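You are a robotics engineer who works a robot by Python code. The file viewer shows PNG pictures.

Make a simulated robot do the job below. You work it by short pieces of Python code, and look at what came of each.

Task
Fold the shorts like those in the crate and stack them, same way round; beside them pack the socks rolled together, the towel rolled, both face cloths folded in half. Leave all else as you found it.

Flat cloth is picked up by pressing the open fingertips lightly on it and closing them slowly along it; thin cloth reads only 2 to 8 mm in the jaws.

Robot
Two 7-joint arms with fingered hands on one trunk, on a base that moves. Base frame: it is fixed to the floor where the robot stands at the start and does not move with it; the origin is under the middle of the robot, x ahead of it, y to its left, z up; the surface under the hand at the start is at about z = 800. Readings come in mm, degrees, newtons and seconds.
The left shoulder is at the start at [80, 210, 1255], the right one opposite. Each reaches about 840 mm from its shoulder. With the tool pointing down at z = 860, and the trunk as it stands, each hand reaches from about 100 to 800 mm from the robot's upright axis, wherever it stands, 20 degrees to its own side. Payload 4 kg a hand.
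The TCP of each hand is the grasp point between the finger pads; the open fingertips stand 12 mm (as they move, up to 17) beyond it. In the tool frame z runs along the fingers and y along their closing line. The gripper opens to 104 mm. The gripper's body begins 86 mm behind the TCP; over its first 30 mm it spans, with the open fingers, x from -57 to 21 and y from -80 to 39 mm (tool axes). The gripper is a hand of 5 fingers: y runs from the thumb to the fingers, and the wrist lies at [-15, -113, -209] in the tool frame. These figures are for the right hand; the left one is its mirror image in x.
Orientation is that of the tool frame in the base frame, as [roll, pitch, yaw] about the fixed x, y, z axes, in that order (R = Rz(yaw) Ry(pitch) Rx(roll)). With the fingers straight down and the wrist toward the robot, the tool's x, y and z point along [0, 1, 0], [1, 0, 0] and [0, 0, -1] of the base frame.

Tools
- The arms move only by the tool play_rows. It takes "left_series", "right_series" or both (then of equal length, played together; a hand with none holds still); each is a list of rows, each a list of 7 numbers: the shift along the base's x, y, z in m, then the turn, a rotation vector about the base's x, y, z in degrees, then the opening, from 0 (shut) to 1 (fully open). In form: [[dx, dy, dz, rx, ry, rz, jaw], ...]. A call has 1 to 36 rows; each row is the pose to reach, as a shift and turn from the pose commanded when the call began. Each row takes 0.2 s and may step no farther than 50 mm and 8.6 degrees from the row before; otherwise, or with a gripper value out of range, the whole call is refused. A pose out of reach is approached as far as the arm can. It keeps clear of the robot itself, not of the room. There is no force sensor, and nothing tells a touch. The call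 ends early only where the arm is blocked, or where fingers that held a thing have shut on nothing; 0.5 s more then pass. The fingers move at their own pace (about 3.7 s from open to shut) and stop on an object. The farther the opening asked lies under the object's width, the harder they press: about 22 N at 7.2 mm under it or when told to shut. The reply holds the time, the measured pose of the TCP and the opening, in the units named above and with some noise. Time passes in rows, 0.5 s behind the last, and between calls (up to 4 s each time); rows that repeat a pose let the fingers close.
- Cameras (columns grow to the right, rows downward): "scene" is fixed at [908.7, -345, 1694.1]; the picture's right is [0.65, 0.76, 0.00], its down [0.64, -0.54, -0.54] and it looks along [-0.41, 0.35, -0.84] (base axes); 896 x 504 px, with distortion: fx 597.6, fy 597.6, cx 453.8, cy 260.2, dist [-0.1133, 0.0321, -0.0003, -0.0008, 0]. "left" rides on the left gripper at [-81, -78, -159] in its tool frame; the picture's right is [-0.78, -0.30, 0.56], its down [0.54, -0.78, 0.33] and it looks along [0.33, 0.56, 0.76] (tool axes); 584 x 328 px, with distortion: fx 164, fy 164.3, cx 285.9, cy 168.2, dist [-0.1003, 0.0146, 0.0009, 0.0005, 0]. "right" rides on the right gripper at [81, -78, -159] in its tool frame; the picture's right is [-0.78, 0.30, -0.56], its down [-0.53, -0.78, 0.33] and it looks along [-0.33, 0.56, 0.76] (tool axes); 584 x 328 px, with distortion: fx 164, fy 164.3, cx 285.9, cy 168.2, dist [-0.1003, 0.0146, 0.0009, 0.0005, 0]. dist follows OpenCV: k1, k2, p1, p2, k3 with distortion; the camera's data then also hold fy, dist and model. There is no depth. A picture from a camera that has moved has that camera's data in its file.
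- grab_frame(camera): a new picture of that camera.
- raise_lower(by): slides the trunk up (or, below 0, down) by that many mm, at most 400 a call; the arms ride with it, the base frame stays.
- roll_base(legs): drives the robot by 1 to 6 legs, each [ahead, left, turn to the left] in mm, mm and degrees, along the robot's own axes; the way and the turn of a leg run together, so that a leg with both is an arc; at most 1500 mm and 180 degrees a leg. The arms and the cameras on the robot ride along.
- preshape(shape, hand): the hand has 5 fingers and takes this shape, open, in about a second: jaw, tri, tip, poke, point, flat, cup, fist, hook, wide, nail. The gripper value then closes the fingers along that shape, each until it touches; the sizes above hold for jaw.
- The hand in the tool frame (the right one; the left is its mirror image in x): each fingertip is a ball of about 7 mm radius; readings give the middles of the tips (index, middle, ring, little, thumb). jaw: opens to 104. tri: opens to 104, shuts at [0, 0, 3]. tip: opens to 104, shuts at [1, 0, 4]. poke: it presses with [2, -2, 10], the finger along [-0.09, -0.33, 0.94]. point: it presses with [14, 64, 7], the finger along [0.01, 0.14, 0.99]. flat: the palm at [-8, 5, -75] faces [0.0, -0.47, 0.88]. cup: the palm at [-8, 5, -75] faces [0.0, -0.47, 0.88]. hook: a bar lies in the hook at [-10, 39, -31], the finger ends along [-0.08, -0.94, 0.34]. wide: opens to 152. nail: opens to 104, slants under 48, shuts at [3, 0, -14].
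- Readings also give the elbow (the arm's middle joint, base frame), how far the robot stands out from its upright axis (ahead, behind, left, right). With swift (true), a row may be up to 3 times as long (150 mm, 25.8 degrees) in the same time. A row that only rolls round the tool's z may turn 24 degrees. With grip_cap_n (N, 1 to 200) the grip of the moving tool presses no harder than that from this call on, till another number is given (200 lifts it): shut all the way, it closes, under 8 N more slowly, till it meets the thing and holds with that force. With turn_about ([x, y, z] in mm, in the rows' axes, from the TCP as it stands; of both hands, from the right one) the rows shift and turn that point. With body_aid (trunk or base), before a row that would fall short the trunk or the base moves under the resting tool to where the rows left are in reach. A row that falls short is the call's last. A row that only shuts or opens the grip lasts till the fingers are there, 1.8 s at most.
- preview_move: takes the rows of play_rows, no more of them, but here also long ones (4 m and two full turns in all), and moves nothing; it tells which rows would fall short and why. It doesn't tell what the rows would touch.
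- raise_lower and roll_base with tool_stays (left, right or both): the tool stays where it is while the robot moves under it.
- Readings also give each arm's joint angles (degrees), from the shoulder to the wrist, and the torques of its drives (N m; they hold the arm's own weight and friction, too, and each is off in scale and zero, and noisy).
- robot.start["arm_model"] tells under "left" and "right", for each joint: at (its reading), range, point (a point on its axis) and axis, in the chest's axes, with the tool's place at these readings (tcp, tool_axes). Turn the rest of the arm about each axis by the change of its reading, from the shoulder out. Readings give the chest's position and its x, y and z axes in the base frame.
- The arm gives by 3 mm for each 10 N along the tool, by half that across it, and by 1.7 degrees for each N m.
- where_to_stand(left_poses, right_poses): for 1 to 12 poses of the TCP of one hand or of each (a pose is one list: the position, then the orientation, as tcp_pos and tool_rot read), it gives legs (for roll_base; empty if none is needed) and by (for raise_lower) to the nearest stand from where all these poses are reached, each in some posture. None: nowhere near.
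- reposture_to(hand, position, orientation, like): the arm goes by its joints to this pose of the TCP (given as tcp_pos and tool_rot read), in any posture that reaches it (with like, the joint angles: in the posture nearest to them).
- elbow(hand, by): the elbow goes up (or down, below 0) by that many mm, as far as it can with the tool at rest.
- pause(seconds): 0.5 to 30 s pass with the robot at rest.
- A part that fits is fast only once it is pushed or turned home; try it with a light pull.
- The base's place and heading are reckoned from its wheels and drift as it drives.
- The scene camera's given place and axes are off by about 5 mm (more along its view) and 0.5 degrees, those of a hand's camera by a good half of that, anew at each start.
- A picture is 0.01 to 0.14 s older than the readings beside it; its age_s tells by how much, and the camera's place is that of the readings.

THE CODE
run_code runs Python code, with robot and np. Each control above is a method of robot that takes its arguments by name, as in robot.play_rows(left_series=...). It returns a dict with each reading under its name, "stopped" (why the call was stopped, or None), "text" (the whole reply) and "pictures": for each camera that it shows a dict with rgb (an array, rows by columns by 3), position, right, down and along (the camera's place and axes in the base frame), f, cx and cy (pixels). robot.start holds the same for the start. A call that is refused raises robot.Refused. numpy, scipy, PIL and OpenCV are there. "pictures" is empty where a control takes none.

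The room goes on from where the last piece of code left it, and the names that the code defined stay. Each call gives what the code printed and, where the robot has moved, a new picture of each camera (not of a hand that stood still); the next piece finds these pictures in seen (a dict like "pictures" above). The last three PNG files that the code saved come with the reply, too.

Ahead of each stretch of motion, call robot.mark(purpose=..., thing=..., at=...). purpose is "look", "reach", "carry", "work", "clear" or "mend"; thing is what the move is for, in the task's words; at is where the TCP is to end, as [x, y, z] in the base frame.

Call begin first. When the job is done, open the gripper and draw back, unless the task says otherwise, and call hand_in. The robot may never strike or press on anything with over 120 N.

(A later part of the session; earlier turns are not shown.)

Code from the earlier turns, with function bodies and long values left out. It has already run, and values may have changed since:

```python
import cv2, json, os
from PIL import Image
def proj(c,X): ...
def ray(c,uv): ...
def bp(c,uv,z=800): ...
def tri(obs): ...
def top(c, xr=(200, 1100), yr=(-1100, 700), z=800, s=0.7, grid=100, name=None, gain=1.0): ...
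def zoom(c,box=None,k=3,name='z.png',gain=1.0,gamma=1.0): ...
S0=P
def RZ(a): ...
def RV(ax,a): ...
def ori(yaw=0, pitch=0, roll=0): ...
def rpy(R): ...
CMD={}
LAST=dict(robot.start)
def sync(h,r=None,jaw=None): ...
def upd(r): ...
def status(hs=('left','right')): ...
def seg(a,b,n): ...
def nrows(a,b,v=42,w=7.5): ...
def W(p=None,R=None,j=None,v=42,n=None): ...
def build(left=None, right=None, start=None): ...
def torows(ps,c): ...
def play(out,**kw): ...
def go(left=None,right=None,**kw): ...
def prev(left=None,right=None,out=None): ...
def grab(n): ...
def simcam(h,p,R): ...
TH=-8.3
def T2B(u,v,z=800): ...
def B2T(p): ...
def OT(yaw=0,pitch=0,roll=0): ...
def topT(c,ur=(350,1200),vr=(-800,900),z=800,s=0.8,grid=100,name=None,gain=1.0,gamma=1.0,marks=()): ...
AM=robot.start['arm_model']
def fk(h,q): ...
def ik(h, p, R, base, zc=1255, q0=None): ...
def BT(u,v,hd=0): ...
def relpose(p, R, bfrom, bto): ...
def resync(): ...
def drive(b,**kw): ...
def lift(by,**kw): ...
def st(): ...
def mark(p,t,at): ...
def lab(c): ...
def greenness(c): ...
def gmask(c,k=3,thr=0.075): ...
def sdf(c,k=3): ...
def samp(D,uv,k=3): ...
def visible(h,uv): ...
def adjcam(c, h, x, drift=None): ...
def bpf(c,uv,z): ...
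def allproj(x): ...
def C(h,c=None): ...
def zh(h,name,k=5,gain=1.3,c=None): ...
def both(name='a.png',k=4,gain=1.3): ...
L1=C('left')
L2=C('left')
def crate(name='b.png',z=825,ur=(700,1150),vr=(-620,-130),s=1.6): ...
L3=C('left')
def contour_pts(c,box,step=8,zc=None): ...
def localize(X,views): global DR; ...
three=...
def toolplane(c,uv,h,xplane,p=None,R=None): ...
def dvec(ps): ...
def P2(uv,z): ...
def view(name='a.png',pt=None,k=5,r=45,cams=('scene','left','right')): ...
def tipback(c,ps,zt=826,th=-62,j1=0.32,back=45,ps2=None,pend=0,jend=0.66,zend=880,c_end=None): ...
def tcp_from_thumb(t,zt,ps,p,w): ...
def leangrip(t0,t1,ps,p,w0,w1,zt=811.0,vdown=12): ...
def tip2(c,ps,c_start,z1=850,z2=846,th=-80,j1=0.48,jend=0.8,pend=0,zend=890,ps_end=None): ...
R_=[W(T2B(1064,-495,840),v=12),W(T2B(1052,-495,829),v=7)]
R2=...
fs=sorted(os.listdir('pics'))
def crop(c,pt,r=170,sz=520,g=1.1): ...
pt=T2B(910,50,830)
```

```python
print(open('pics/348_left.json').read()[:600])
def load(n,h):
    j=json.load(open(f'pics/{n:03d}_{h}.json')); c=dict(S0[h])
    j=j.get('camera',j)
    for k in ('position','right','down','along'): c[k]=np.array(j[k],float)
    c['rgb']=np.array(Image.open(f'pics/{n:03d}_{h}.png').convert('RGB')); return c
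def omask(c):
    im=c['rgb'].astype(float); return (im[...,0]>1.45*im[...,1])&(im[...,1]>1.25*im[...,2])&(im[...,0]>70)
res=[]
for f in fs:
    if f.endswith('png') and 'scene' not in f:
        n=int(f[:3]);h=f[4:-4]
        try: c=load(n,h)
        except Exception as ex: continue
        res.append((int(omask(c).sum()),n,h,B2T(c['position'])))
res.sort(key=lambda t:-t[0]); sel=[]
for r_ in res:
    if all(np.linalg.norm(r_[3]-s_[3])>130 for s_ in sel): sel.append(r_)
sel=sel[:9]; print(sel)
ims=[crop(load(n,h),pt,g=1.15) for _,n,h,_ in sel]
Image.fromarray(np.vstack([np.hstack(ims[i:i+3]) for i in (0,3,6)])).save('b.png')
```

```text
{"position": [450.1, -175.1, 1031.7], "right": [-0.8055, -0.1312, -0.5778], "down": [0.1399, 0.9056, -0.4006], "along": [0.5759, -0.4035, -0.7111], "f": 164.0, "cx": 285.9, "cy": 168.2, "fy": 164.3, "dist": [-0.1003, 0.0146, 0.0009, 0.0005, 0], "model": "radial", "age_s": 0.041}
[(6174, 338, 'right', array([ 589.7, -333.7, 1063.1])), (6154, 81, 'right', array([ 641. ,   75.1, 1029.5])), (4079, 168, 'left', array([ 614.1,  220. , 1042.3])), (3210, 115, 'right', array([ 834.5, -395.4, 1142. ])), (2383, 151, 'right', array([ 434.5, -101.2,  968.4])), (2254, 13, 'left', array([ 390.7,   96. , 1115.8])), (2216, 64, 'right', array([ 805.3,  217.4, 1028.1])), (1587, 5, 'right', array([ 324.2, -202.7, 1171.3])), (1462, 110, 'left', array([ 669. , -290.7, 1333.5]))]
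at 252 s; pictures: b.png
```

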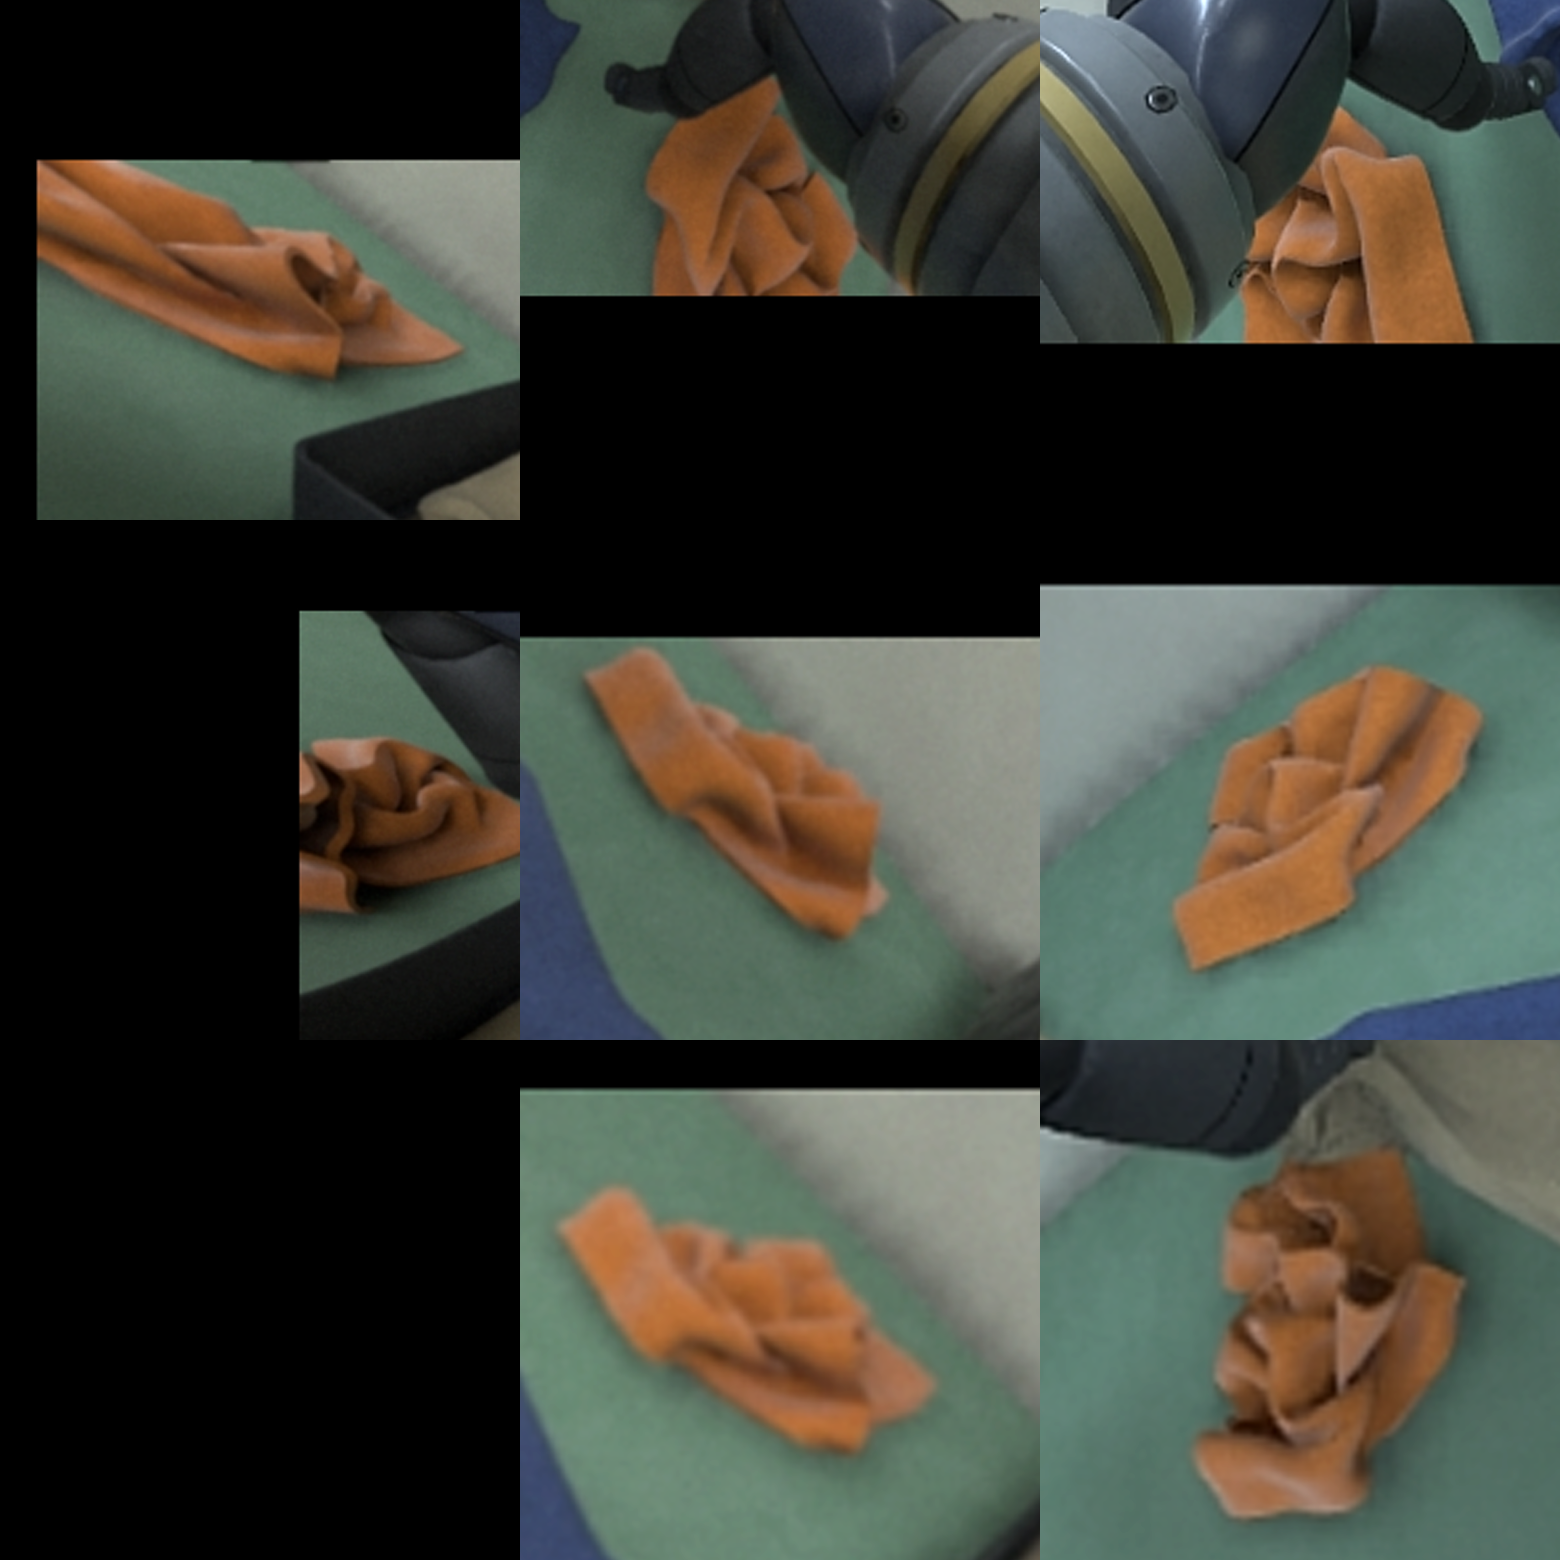

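```python
b=BT(300,50,0); b0=LAST['robot x, y, heading']
pl,Rl=relpose(T2B(800,230,965),OT(-15,0),b0,b); pr,Rr=relpose(T2B(800,-110,965),OT(15,0),b0,b)
L_=[W(CMD['left'][0]+[0,0,60],OT(-45,3)),W(pl,Rl,0.5)];R_=[W(T2B(870,-540,995)),W(pr,Rr,0.35)]
r=prev(L_,R_)
if 'every row is in reach' in r['text']:
    mark('reach','towel',T2B(850,-50,830))
    go(L_,R_); upd(robot.preshape(shape='jaw',hand='right')); CMD['right'][2]=1.0; drive(b); st()
    cL=C('left',grab('left'));cR=C('right',grab('right'))
    Image.fromarray(np.hstack([crop(cL,pt,r=190,sz=800,g=1.15),crop(cR,pt,r=190,sz=800,g=1.4)])).save('b.png')
    three((700,1120),(-170,260),z=815,s=1.25)
```

```text
8 rows: every row is in reach
left fingertips at the last pose, as now bent (base frame): [[816.0, -278.0, 961.0], [822.0, -262.0, 961.0], [830.0, -247.0, 964.0], [837.0, -234.0, 977.0], [757.0, -246.0, 962.0]]
right fingertips at the last pose, as now bent (base frame): [[783.0, -583.0, 960.0], [785.0, -600.0, 960.0], [788.0, -617.0, 964.0], [790.0, -632.0, 978.0], [693.0, -600.0, 961.0]]
base now [299.0, -8.3, -8.0] T [297.1  34.9] 0.3 wanted [304.1   6.2  -8.3] None
left T [796.9 225.5 964.1] err [0. 0. 0.] rerr [0. 0. 0.] w 50.8 
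  q [60.2, 66.5, -93.5, 106.7, 45.7, -62.2, 36.0] tau [-0.11, 11.67, 5.4, 3.9, -0.44, 0.6, 0.0] elb [ 495.3  497.7 1148. ] 
  tips [[-5.6, 33.0, 4.0], [11.8, 32.8, 3.6], [28.5, 33.4, 0.8], [42.8, 35.2, -12.0], [-0.9, -34.4, 2.1]] tipz [960.1 960.5 963.3 976.  962. ]
right T [ 798.8 -113.8  964.2] err [0. 0. 0.] rerr [0. 0. 0.] w 97.0 
  q [39.9, 29.3, -53.2, 106.8, 21.4, -85.4, 8.5] tau [1.02, 7.68, 1.85, 5.29, -0.14, 0.89, -0.01] elb [ 473.2 -271.5  999. ] 
  tips [[6.1, 58.9, 3.6], [-11.6, 59.0, 4.4], [-28.9, 59.9, 0.6], [-42.0, 53.1, -17.9], [-1.1, -59.3, 2.3]] tipz [960.7 959.9 963.8 982.3 961.8]
t 258.0 base [299.0, -8.3, -8.0] chest [302.7, -4.8, 1266.7] stopped None
at 260 s; pictures: scene, right, left, b.png, a.png
```

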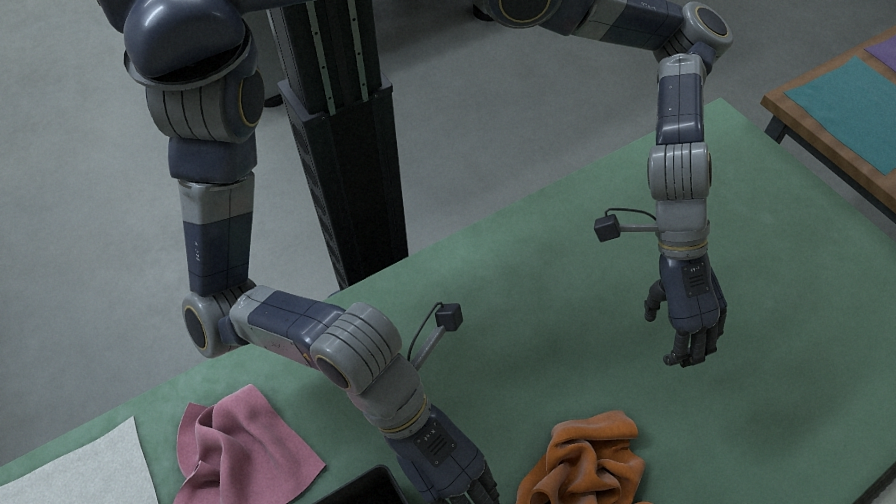

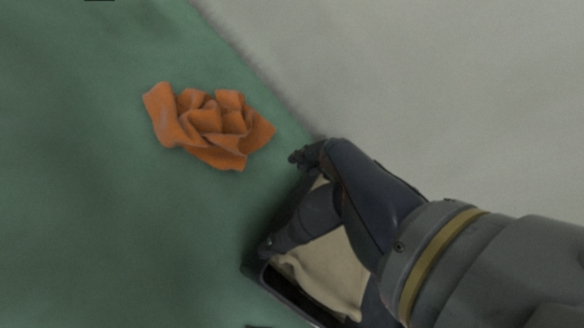

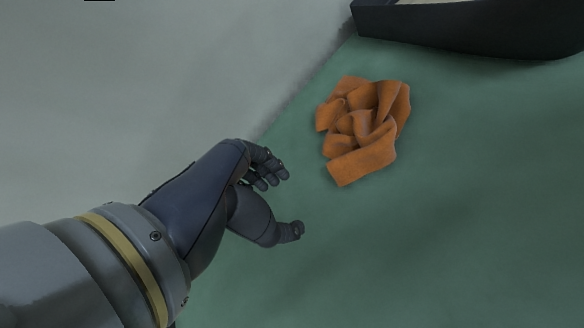

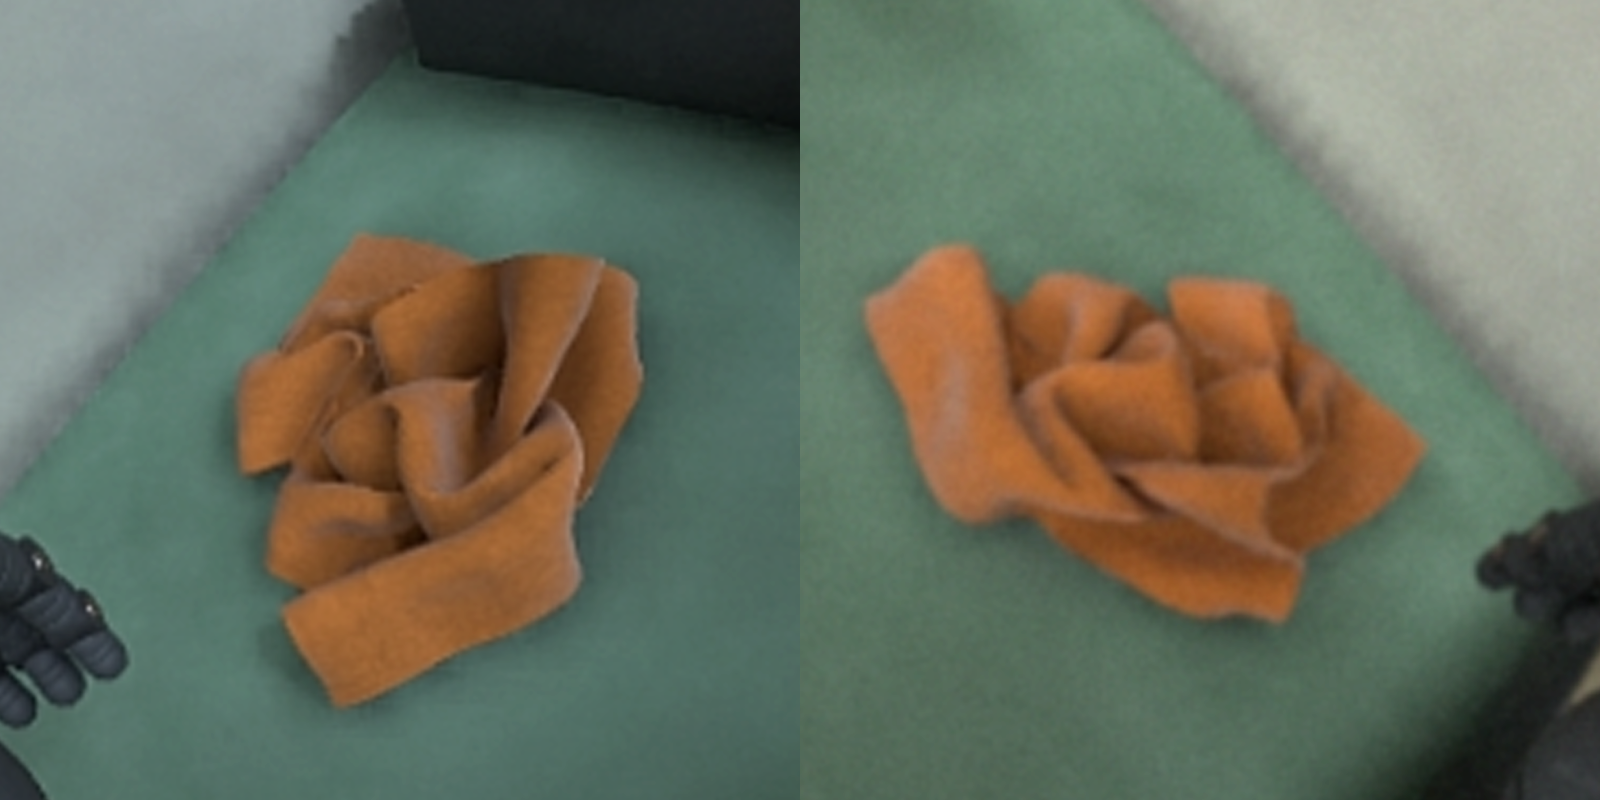

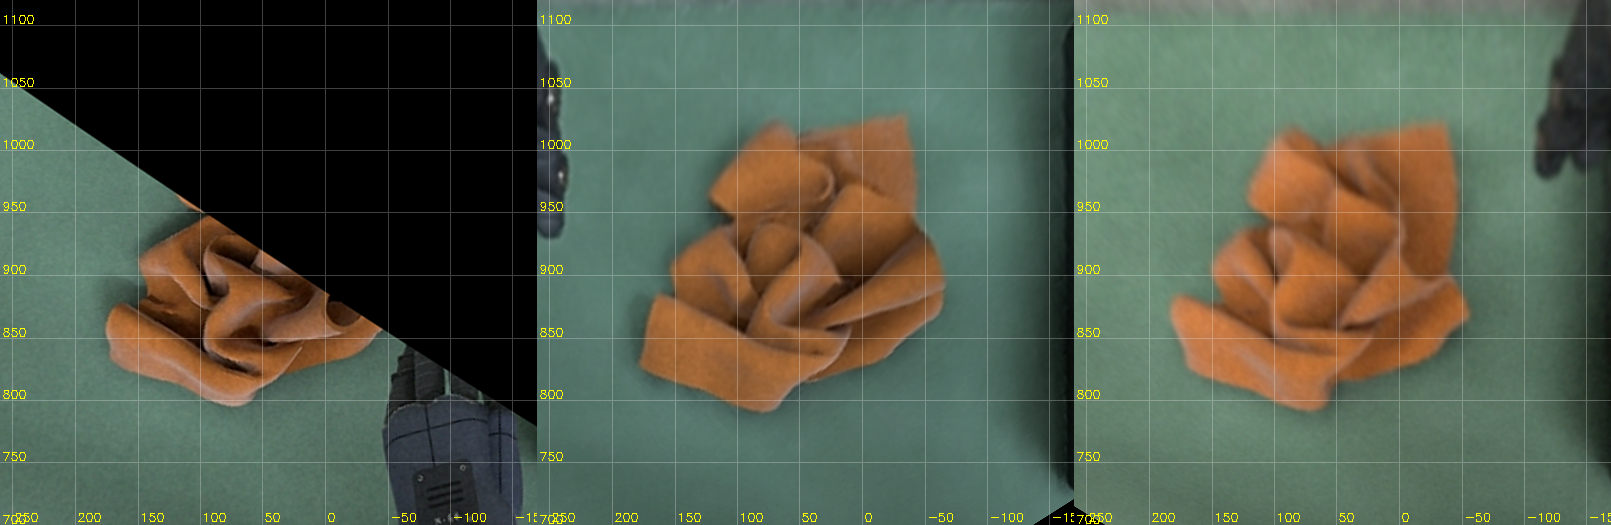

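```python
print(B2T(bp(cL,[(345,76)],805)),B2T(bp(cR,[(275,130)],805)))
c0=np.array([998,-20.])
R_=[W(T2B(960,-40,915),OT(0,1),0.6,n=7),W(P2(c0,850),j=0.45,n=4),W(P2(c0,825),v=14),W(P2(c0,809.5),v=9)]
r=prev(None,R_)
if 'every row is in reach' in r['text']:
    go(None,R_[:3]); st(); view('a.png',P2(c0,810),r=50,cams=('left','right'))
```

```text
[[1030.8  -38.2  805. ]] [[1026.   -36.2  805. ]]
15 rows: every row is in reach
right fingertips at the last pose, as now bent (base frame): [[1043.0, -167.0, 808.0], [1041.0, -184.0, 807.0], [1039.0, -201.0, 811.0], [1031.0, -214.0, 829.0], [926.0, -156.0, 807.0]]
left T [797.  225.  964.1] err [ 0.  -0.5  0. ] rerr [0. 0. 0.] w 50.8 
  q [60.2, 66.6, -93.5, 106.9, 45.7, -62.3, 36.1] tau [-0.31, 11.63, 5.4, 3.82, -0.44, 0.58, 0.01] elb [ 495.3  497.7 1148. ] 
  tips [[-5.6, 33.0, 4.0], [11.8, 32.8, 3.6], [28.5, 33.4, 0.8], [42.8, 35.2, -12.0], [-0.9, -34.4, 2.1]] tipz [960.1 960.5 963.3 976.  962. ]
right T [997.8 -20.4 824.8] err [-0.3 -0.3 -0.2] rerr [-0.1 -0.2  0.1] w 45.9 
  q [-2.9, 54.2, -45.6, 31.2, 14.2, -44.7, 36.4] tau [1.21, 14.79, 0.92, 5.75, -0.44, 0.7, 0.03] elb [ 613.4 -173.3 1080. ] 
  tips [[5.9, 29.6, 3.7], [-11.1, 30.4, 3.6], [-26.6, 30.6, -0.4], [-42.0, 33.5, -11.5], [-0.4, -31.1, 3.0]] tipz [821.7 821.9 825.9 837.1 821.2]
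t 265.4 base [299.0, -8.3, -8.0] chest [303.6, -5.2, 1266.4] stopped None
at 265 s; pictures: scene, right, a.png
```

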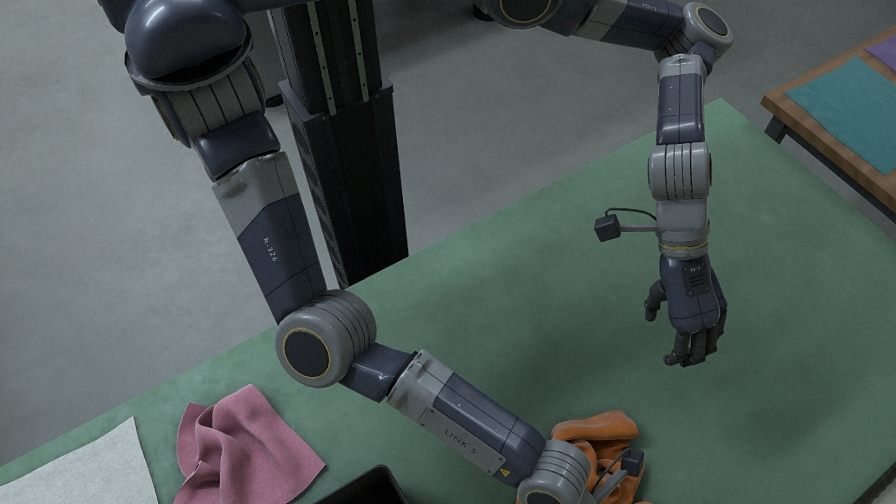

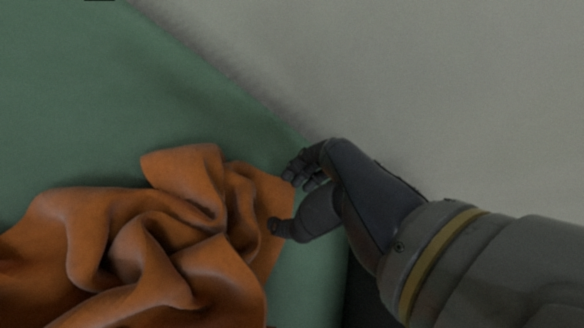

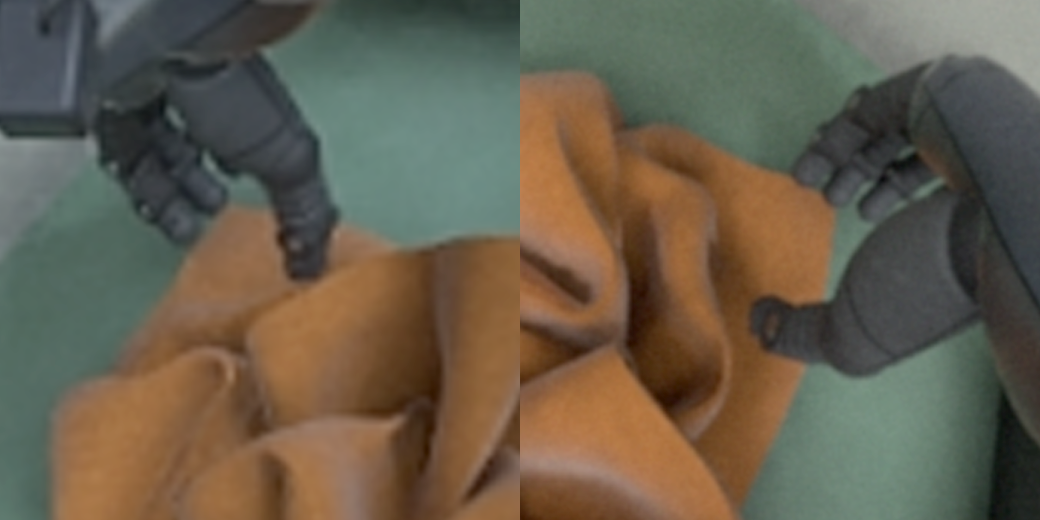

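```python
import inspect
st()
```

```text
left T [797.  225.  964.1] err [ 0.  -0.5  0. ] rerr [0. 0. 0.] w 50.8 
  q [60.2, 66.6, -93.5, 106.9, 45.7, -62.3, 36.1] tau [-0.31, 11.63, 5.4, 3.82, -0.44, 0.58, 0.01] elb [ 495.3  497.7 1148. ] 
  tips [[-5.6, 33.0, 4.0], [11.8, 32.8, 3.6], [28.5, 33.4, 0.8], [42.8, 35.2, -12.0], [-0.9, -34.4, 2.1]] tipz [960.1 960.5 963.3 976.  962. ]
right T [997.8 -20.4 824.8] err [-0.3 -0.3 -0.2] rerr [-0.1 -0.2  0.1] w 45.9 
  q [-2.9, 54.2, -45.6, 31.2, 14.2, -44.7, 36.4] tau [1.21, 14.79, 0.92, 5.75, -0.44, 0.7, 0.03] elb [ 613.4 -173.3 1080. ] 
  tips [[5.9, 29.6, 3.7], [-11.1, 30.4, 3.6], [-26.6, 30.6, -0.4], [-42.0, 33.5, -11.5], [-0.4, -31.1, 3.0]] tipz [821.7 821.9 825.9 837.1 821.2]
t 265.4 base [299.0, -8.3, -8.0] chest [303.6, -5.2, 1266.4] stopped None
at 265 s; pictures: none, as the robot has not moved
```

```python
c=C('scene',grab('scene'))
Image.fromarray(c['rgb']).resize((1792,1008),Image.BICUBIC).save('a.png')
three((740,1100),(-120,240),z=815,s=1.6,name='b.png')
view('c.png',T2B(1000,-20,805),r=60)
```

```text
at 265 s; pictures: a.png, b.png, c.png
```

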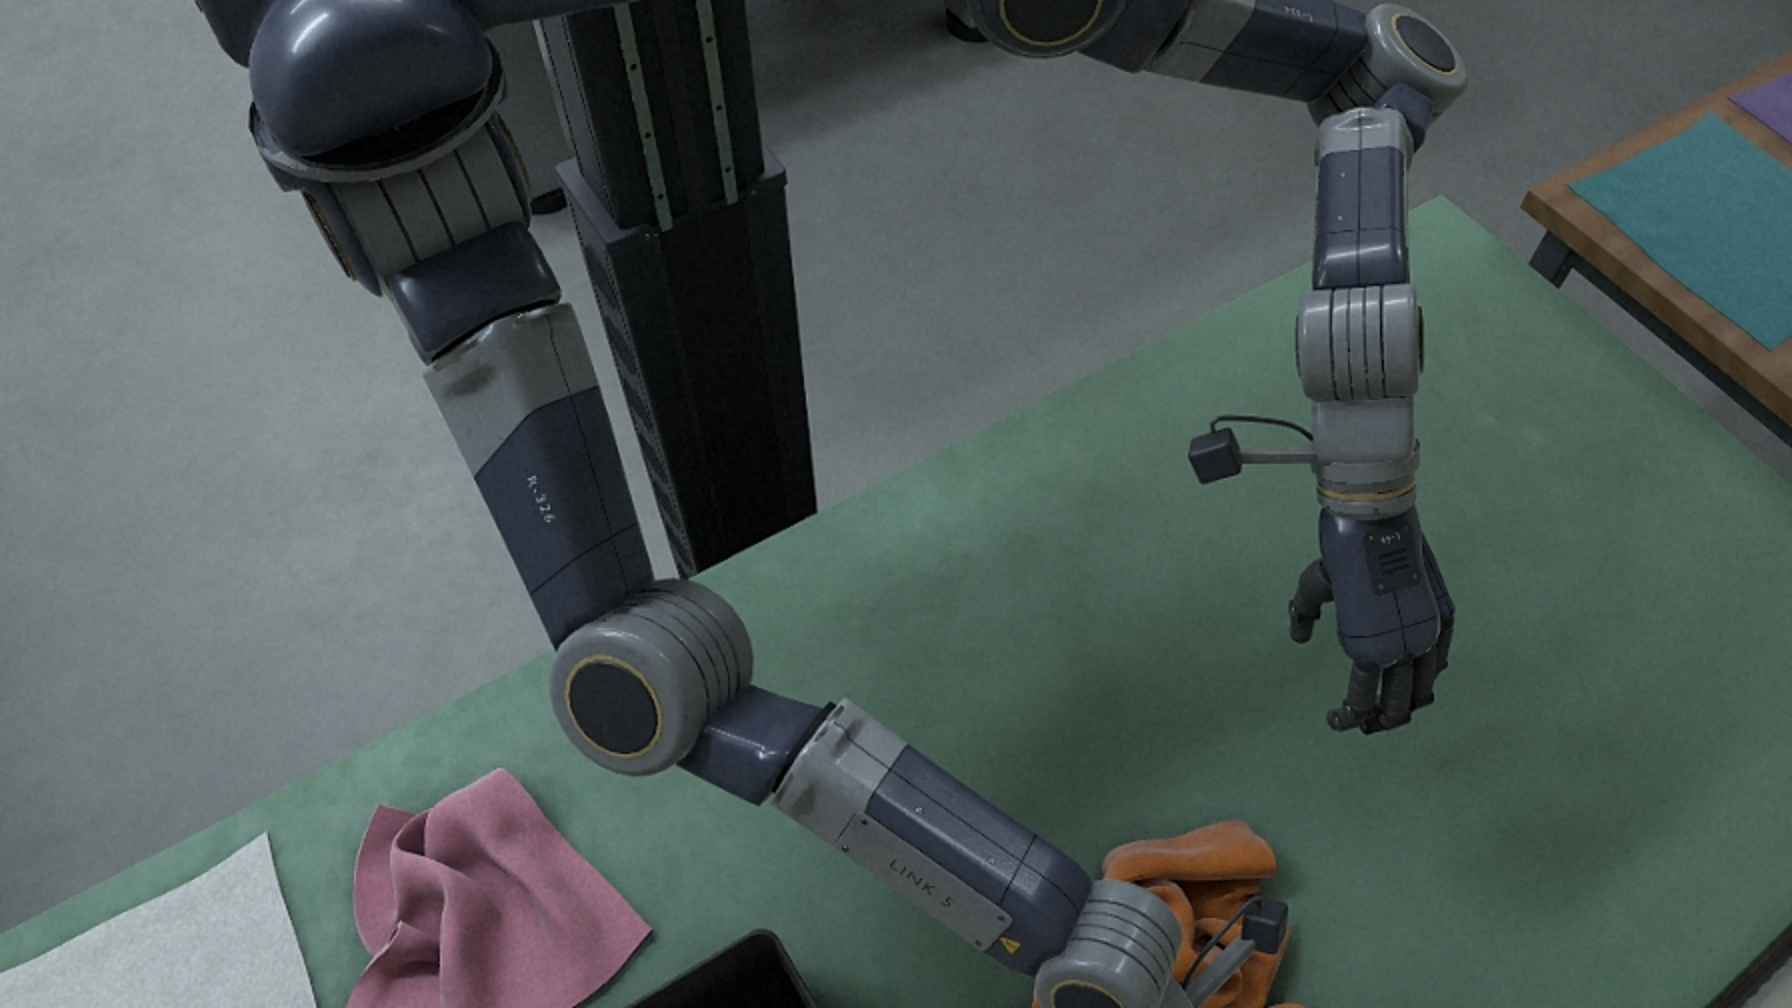

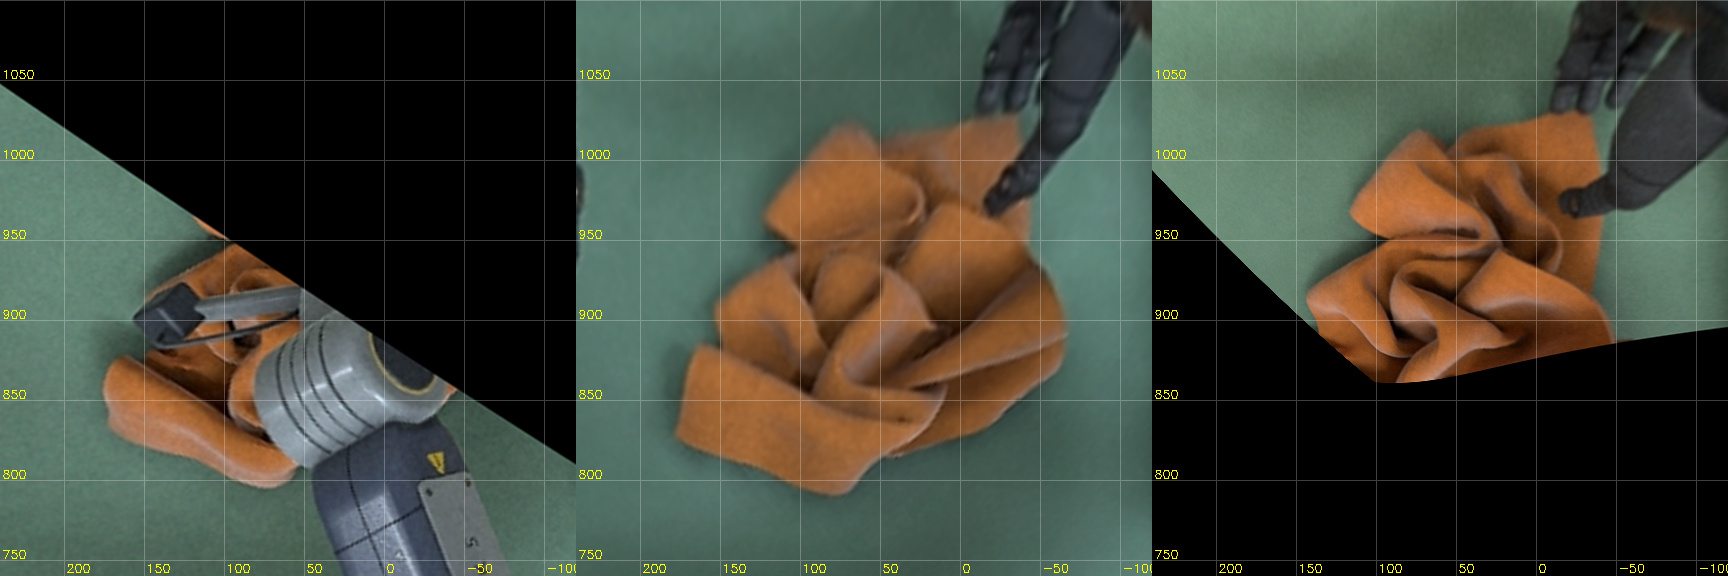

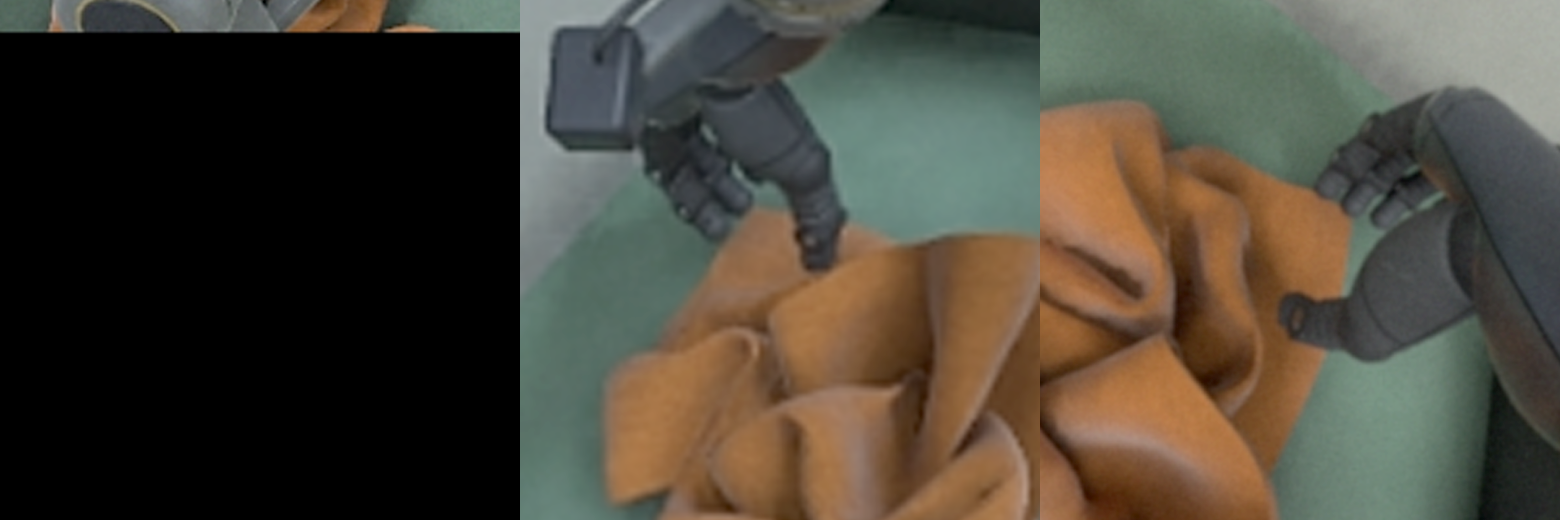

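```python
mark('reach','towel corner',T2B(988,-19,810))
r=go(right=[W(T2B(988,-19,819),v=10),W(T2B(988,-19,810.5),v=6),W(j=0.0,n=11),W(j=0,n=3)],grip_cap_n=10)
st()
mark('work','towel (shake out the heap)',T2B(975,-15,880))
r=go(right=[W(T2B(982,-17,875),v=18)])
st()
view('c.png',T2B(982,-17,860),r=70)
```

```text
left T [796.7 225.  964.3] err [-0.3 -0.5  0.2] rerr [0. 0. 0.] w 50.8 
  q [60.2, 66.6, -93.5, 106.8, 45.7, -62.3, 36.0] tau [-0.26, 11.57, 5.47, 3.67, -0.45, 0.59, -0.01] elb [ 495.3  497.7 1148. ] 
  tips [[-5.6, 33.0, 4.0], [11.8, 32.8, 3.6], [28.5, 33.4, 0.8], [42.8, 35.2, -12.0], [-0.9, -34.4, 2.1]] tipz [960.3 960.7 963.5 976.2 962.2]
right T [988.2 -18.8 813.7] err [0.2 0.1 3.2] rerr [-0.1 -0.4  0.1] w 13.2 
  q [-2.3, 52.0, -46.0, 33.0, 12.4, -44.2, 38.0] tau [0.76, 12.37, 0.79, 4.36, -0.2, 0.31, -0.04] elb [ 606.8 -176.3 1071. ] 
  tips [[6.2, 13.2, 3.2], [-11.3, 12.7, 2.8], [-28.1, 10.5, -0.2], [-42.9, 12.1, -12.0], [-0.5, -6.5, 1.5]] tipz [810.8 811.2 814.2 826.  812. ]
t 270.1 base [299.0, -8.3, -8.0] chest [302.8, -5.1, 1266.4] stopped None
left T [797.1 224.9 964.2] err [ 0.1 -0.6  0.1] rerr [0. 0. 0.] w 50.8 
  q [60.2, 66.6, -93.5, 106.9, 45.7, -62.3, 36.1] tau [-0.33, 11.66, 5.35, 3.62, -0.45, 0.56, 0.02] elb [ 495.3  497.7 1148. ] 
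  tips [[-5.6, 33.0, 4.0], [11.8, 32.8, 3.6], [28.5, 33.4, 0.8], [42.8, 35.2, -12.0], [-0.9, -34.4, 2.1]] tipz [960.2 960.6 963.4 976.1 962.1]
right T [981.1 -18.2 875.3] err [-1.1 -1.   0.3] rerr [-0.1 -0.1  0. ] w 8.2 
  q [2.4, 52.6, -47.4, 47.2, 13.7, -56.7, 37.2] tau [0.46, 14.96, 2.31, 5.42, -0.35, 0.84, -0.05] elb [ 607.6 -195.3 1074. ] 
  tips [[6.7, 10.4, 4.5], [-10.5, 12.2, 3.0], [-27.7, 7.0, 0.5], [-42.8, 9.9, -11.9], [-0.5, -6.5, 1.5]] tipz [871.  872.6 875.  887.5 873.7]
t 271.6 base [299.0, -8.3, -8.0] chest [303.5, -5.3, 1266.6] stopped None
at 272 s; pictures: scene, right, c.png
```

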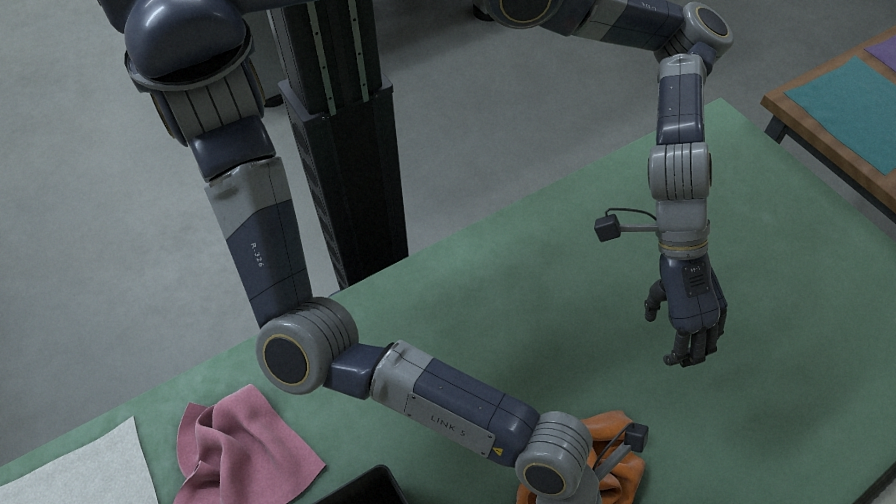

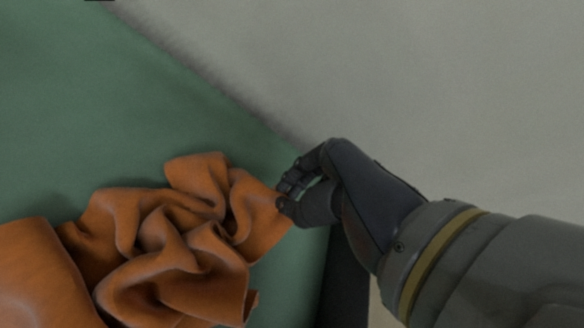

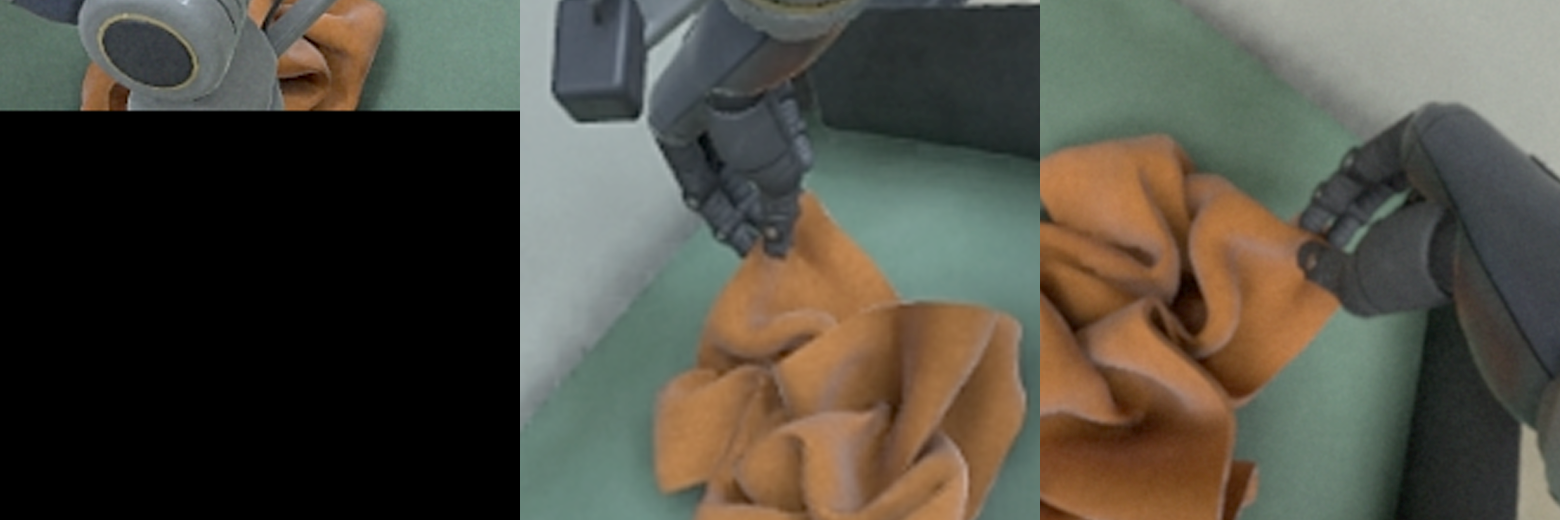

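```python
print(np.round(RZ(-TH).apply(OT(0,30).apply([0,0,1])),2), np.round(RZ(-TH).apply(OT(0,-30).apply([0,0,1])),2))
b=LAST['robot x, y, heading']
for zc in (1267,1400):
  for z in (1100,1250,1380):
    for u in (750,850):
      for p in (0,-30,-55):
        print(zc,z,u,p,ik('right',T2B(u,0,z),OT(10,p),b,zc,LAST['right_joint angles']))
print(AM['right']['range'])
```

```text
[ 0.5   0.   -0.87] [-0.5  -0.   -0.87]
1267 1100 750 0 (array([ 28.,  91., -81., 112.,  59., -87.,  73.]), 0.0, array([ 631.4, -332.4, 1269.8]), array([ 640.8,  -34.4, 1309.2]))
1267 1100 750 -30 (array([ 20.,  96., -83.,  84.,  90., -94.,  54.]), 0.0, array([ 650.8, -291.5, 1298.9]), array([ 758.8,  -13.6, 1338. ]))
1267 1100 750 -55 (array([   7.,   97.,  -92.,   55.,  108., -106.,   39.]), 0.0, array([ 669. , -230.5, 1304. ]), array([ 857.3,    3.7, 1313. ]))
1267 1100 850 0 (array([ 23.,  85., -76.,  91.,  54., -82.,  55.]), 0.0, array([ 642.7, -308.9, 1235.5]), array([ 740.8,  -34.4, 1309.2]))
1267 1100 850 -30 (array([  9.,  94., -80.,  55.,  83., -95.,  36.]), 0.0, array([ 668.8, -240.2, 1283.3]), array([ 858.8,  -13.6, 1338. ]))
1267 1100 850 -55 (array([ -16.,   94.,  -45.,    2.,   48., -111.,    8.]), 6.5, array([ 668.2, -103.4, 1273.7]), array([ 947.4,    0.2, 1315.6]))
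1267 1250 750 0 (array([ 26., 107., -62., 100.,  78., -99.,  63.]), 0.0, array([ 629.4, -313.8, 1348.5]), array([ 640.8,  -34.4, 1459.2]))
1267 1250 750 -30 (array([  16.,  112.,  -72.,   70.,  100., -109.,   49.]), 0.0, array([ 641.9, -265.8, 1373.2]), array([ 758.8,  -13.6, 1488. ]))
1267 1250 750 -55 (array([  -0.,  120., -114.,   41.,  136., -115.,   30.]), 0.0, array([ 630.4, -190.3, 1426.9]), array([ 857.2,    3.7, 1463. ]))
1267 1250 850 0 (array([ 19., 102., -63.,  80.,  68., -95.,  47.]), 0.0, array([ 650.4, -284.9, 1319.6]), array([ 740.8,  -34.4, 1459.2]))
1267 1250 850 -30 (array([   2.,  109.,  -73.,   38.,   86., -109.,   28.]), 0.0, array([ 660.7, -200.4, 1360.3]), array([ 858.8,  -13.6, 1488. ]))
1267 1250 850 -55 (array([ -14.,  113., -147.,    9.,  152., -115.,   11.]), 30.5, array([ 639.1, -119.4, 1402.4]), array([ 912.8,  -13.4, 1467.5]))
1267 1380 750 0 (array([  19.,  120.,  -51.,   78.,   82., -111.,   52.]), 0.0, array([ 623.4, -272.8, 1406.7]), array([ 640.8,  -34.4, 1589.2]))
1267 1380 750 -30 (array([  13.,  124.,  -67.,   53.,  104., -115.,   41.]), 23.3, array([ 619. , -245.8, 1429.1]), array([ 747.7,  -36.9, 1603. ]))
1267 1380 750 -55 (array([  12.,  124.,  -84.,   44.,  128., -115.,   39.]), 64.4, array([ 616.8, -242.5, 1433.9]), array([ 811.6,  -56.3, 1567. ]))
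1267 1380 850 0 (array([   9.,  114.,  -51.,   58.,   65., -106.,   34.]), 0.0, array([ 649.4, -229.5, 1379.5]), array([ 740.8,  -34.4, 1589.2]))
1267 1380 850 -30 (array([ -17.,  124.,  -34.,    2.,   34., -115.,    8.]), 13.6, array([ 625.1, -106.8, 1421.8]), array([ 842.7,  -20.1, 1610.4]))
1267 1380 850 -55 (array([ -13.,  124., -147.,    7.,  155., -115.,   12.]), 75.1, array([ 611.1, -129.3, 1449.5]), array([ 867.6,  -37.8, 1577. ]))
1400 1100 750 0 (array([ 31.,  63., -93., 110.,  30., -82.,  68.]), 0.0, array([ 596. , -328.6, 1266.1]), array([ 640.8,  -34.4, 1309.2]))
1400 1100 750 -30 (array([ 20.,  79., -91.,  84.,  74., -84.,  55.]), 0.0, array([ 646.8, -292.6, 1346.1]), array([ 758.8,  -13.6, 1338. ]))
1400 1100 750 -55 (array([  7.,  81., -93.,  53.,  95., -96.,  37.]), 0.0, array([ 668.1, -226.6, 1352.8]), array([ 857.3,    3.7, 1313. ]))
1400 1100 850 0 (array([ 24.,  59., -76.,  89.,  30., -76.,  49.]), 0.0, array([ 601.7, -292.1, 1240.8]), array([ 740.8,  -34.4, 1309.2]))
1400 1100 850 -30 (array([  9.,  77., -80.,  55.,  70., -85.,  35.]), 0.0, array([ 660.8, -239.8, 1330.2]), array([ 858.8,  -13.6, 1338. ]))
1400 1100 850 -55 (array([-16.,  81., -43.,   2.,  46., -98.,   8.]), 8.9, array([ 662.4, -104.5, 1340.9]), array([ 943.7,   -0.8, 1317.9]))
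1400 1250 750 0 (array([ 28.,  93., -79., 111.,  62., -88.,  72.]), 0.0, array([ 631.7, -331.5, 1413.3]), array([ 640.8,  -34.4, 1459.2]))
1400 1250 750 -30 (array([ 19.,  98., -81.,  83.,  92., -95.,  54.]), 0.0, array([ 650.2, -290.1, 1441. ]), array([ 758.8,  -13.6, 1488. ]))
1400 1250 750 -55 (array([   7.,   99.,  -92.,   54.,  109., -108.,   39.]), 0.0, array([ 667.9, -229.2, 1446.4]), array([ 857.3,    3.7, 1463. ]))
1400 1250 850 0 (array([ 23.,  87., -75.,  90.,  57., -84.,  54.]), 0.0, array([ 644.3, -307.9, 1379.7]), array([ 740.8,  -34.4, 1459.2]))
1400 1250 850 -30 (array([  9.,  95., -79.,  54.,  84., -96.,  35.]), 0.0, array([ 668.6, -238.1, 1425.9]), array([ 858.8,  -13.6, 1488. ]))
1400 1250 850 -55 (array([ -16.,   95.,  -46.,    2.,   49., -113.,    9.]), 7.6, array([ 668. , -104. , 1415.7]), array([ 945.8,   -0.4, 1465.8]))
1400 1380 750 0 (array([ 26., 107., -62., 100.,  78., -99.,  64.]), 0.0, array([ 629.5, -314.4, 1480.1]), array([ 640.8,  -34.4, 1589.2]))
1400 1380 750 -30 (array([  16.,  111.,  -72.,   70.,  100., -109.,   49.]), 0.0, array([ 642.2, -266.7, 1504.8]), array([ 758.8,  -13.6, 1618. ]))
1400 1380 750 -55 (array([   0.,  120., -112.,   41.,  135., -115.,   31.]), 0.0, array([ 632.6, -192.7, 1555.9]), array([ 857.2,    3.7, 1593. ]))
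1400 1380 850 0 (array([ 19., 101., -63.,  80.,  68., -94.,  47.]), 0.0, array([ 650.4, -285.8, 1451.1]), array([ 740.8,  -34.4, 1589.2]))
1400 1380 850 -30 (array([   2.,  109.,  -74.,   39.,   86., -109.,   28.]), 0.0, array([ 661. , -201.8, 1491.9]), array([ 858.8,  -13.6, 1618. ]))
1400 1380 850 -55 (array([ -14.,  113., -147.,    9.,  152., -115.,   11.]), 29.7, array([ 639.9, -118.9, 1533.6]), array([ 913.9,  -13. , 1597.5]))
[[-107.0, 107.0], [-66.0, 124.0], [-147.0, 147.0], [2.0, 147.0], [-164.0, 164.0], [-115.0, 115.0], [-172.0, 172.0]]
at 272 s; pictures: none, as the robot has not moved
```

```python
mark('work','towel (lift so that it falls open)',T2B(850,15,1230))
w=[W(T2B(930,5,1000),OT(3,8),v=34),W(T2B(850,15,1230),OT(8,25),v=40)]
r=prev(right=w)
if 'every row is in reach' in r['text']:
    go(right=w); st()
    c=grab('left'); Image.fromarray(c['rgb']).resize((1752,984),Image.BICUBIC).save('a.png')
    c=grab('scene'); Image.fromarray(c['rgb']).resize((1792,1008),Image.BICUBIC).save('b.png')
```

```text
12 rows: every row is in reach
right fingertips at the last pose, as now bent (base frame): [[854.0, -102.0, 1231.0], [855.0, -119.0, 1232.0], [849.0, -136.0, 1232.0], [845.0, -150.0, 1245.0], [838.0, -108.0, 1226.0]]
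left T [797.2 224.8 964.1] err [ 0.2 -0.7  0. ] rerr [0. 0. 0.] w 50.8 
  q [60.1, 66.6, -93.4, 106.8, 45.8, -62.3, 36.0] tau [-0.17, 11.41, 5.31, 3.59, -0.46, 0.55, -0.01] elb [ 495.3  497.7 1148. ] 
  tips [[-5.6, 33.0, 4.0], [11.8, 32.8, 3.6], [28.5, 33.4, 0.8], [42.8, 35.2, -12.0], [-0.9, -34.4, 2.1]] tipz [960.1 960.5 963.3 976.  962. ]
right T [ 849.4   14.8 1230.3] err [-0.7 -0.1  0.3] rerr [-0.4  0.   0.1] w 6.6 
  q [6.3, 67.6, -41.0, 105.1, 13.7, -101.2, 37.8] tau [0.9, 11.61, 3.0, 2.04, -0.82, 1.19, 0.0] elb [ 646.6 -213.9 1138. ] 
  tips [[5.8, 11.5, 3.9], [-11.0, 11.7, 3.5], [-28.2, 5.6, 1.1], [-42.2, 8.0, -12.1], [-0.2, -4.9, 2.1]] tipz [1231.6 1232.1 1231.9 1244.9 1226.3]
t 274.9 base [299.0, -8.3, -8.0] chest [303.4, -5.4, 1265.9] stopped None
at 276 s; pictures: scene, right, a.png, b.png
```

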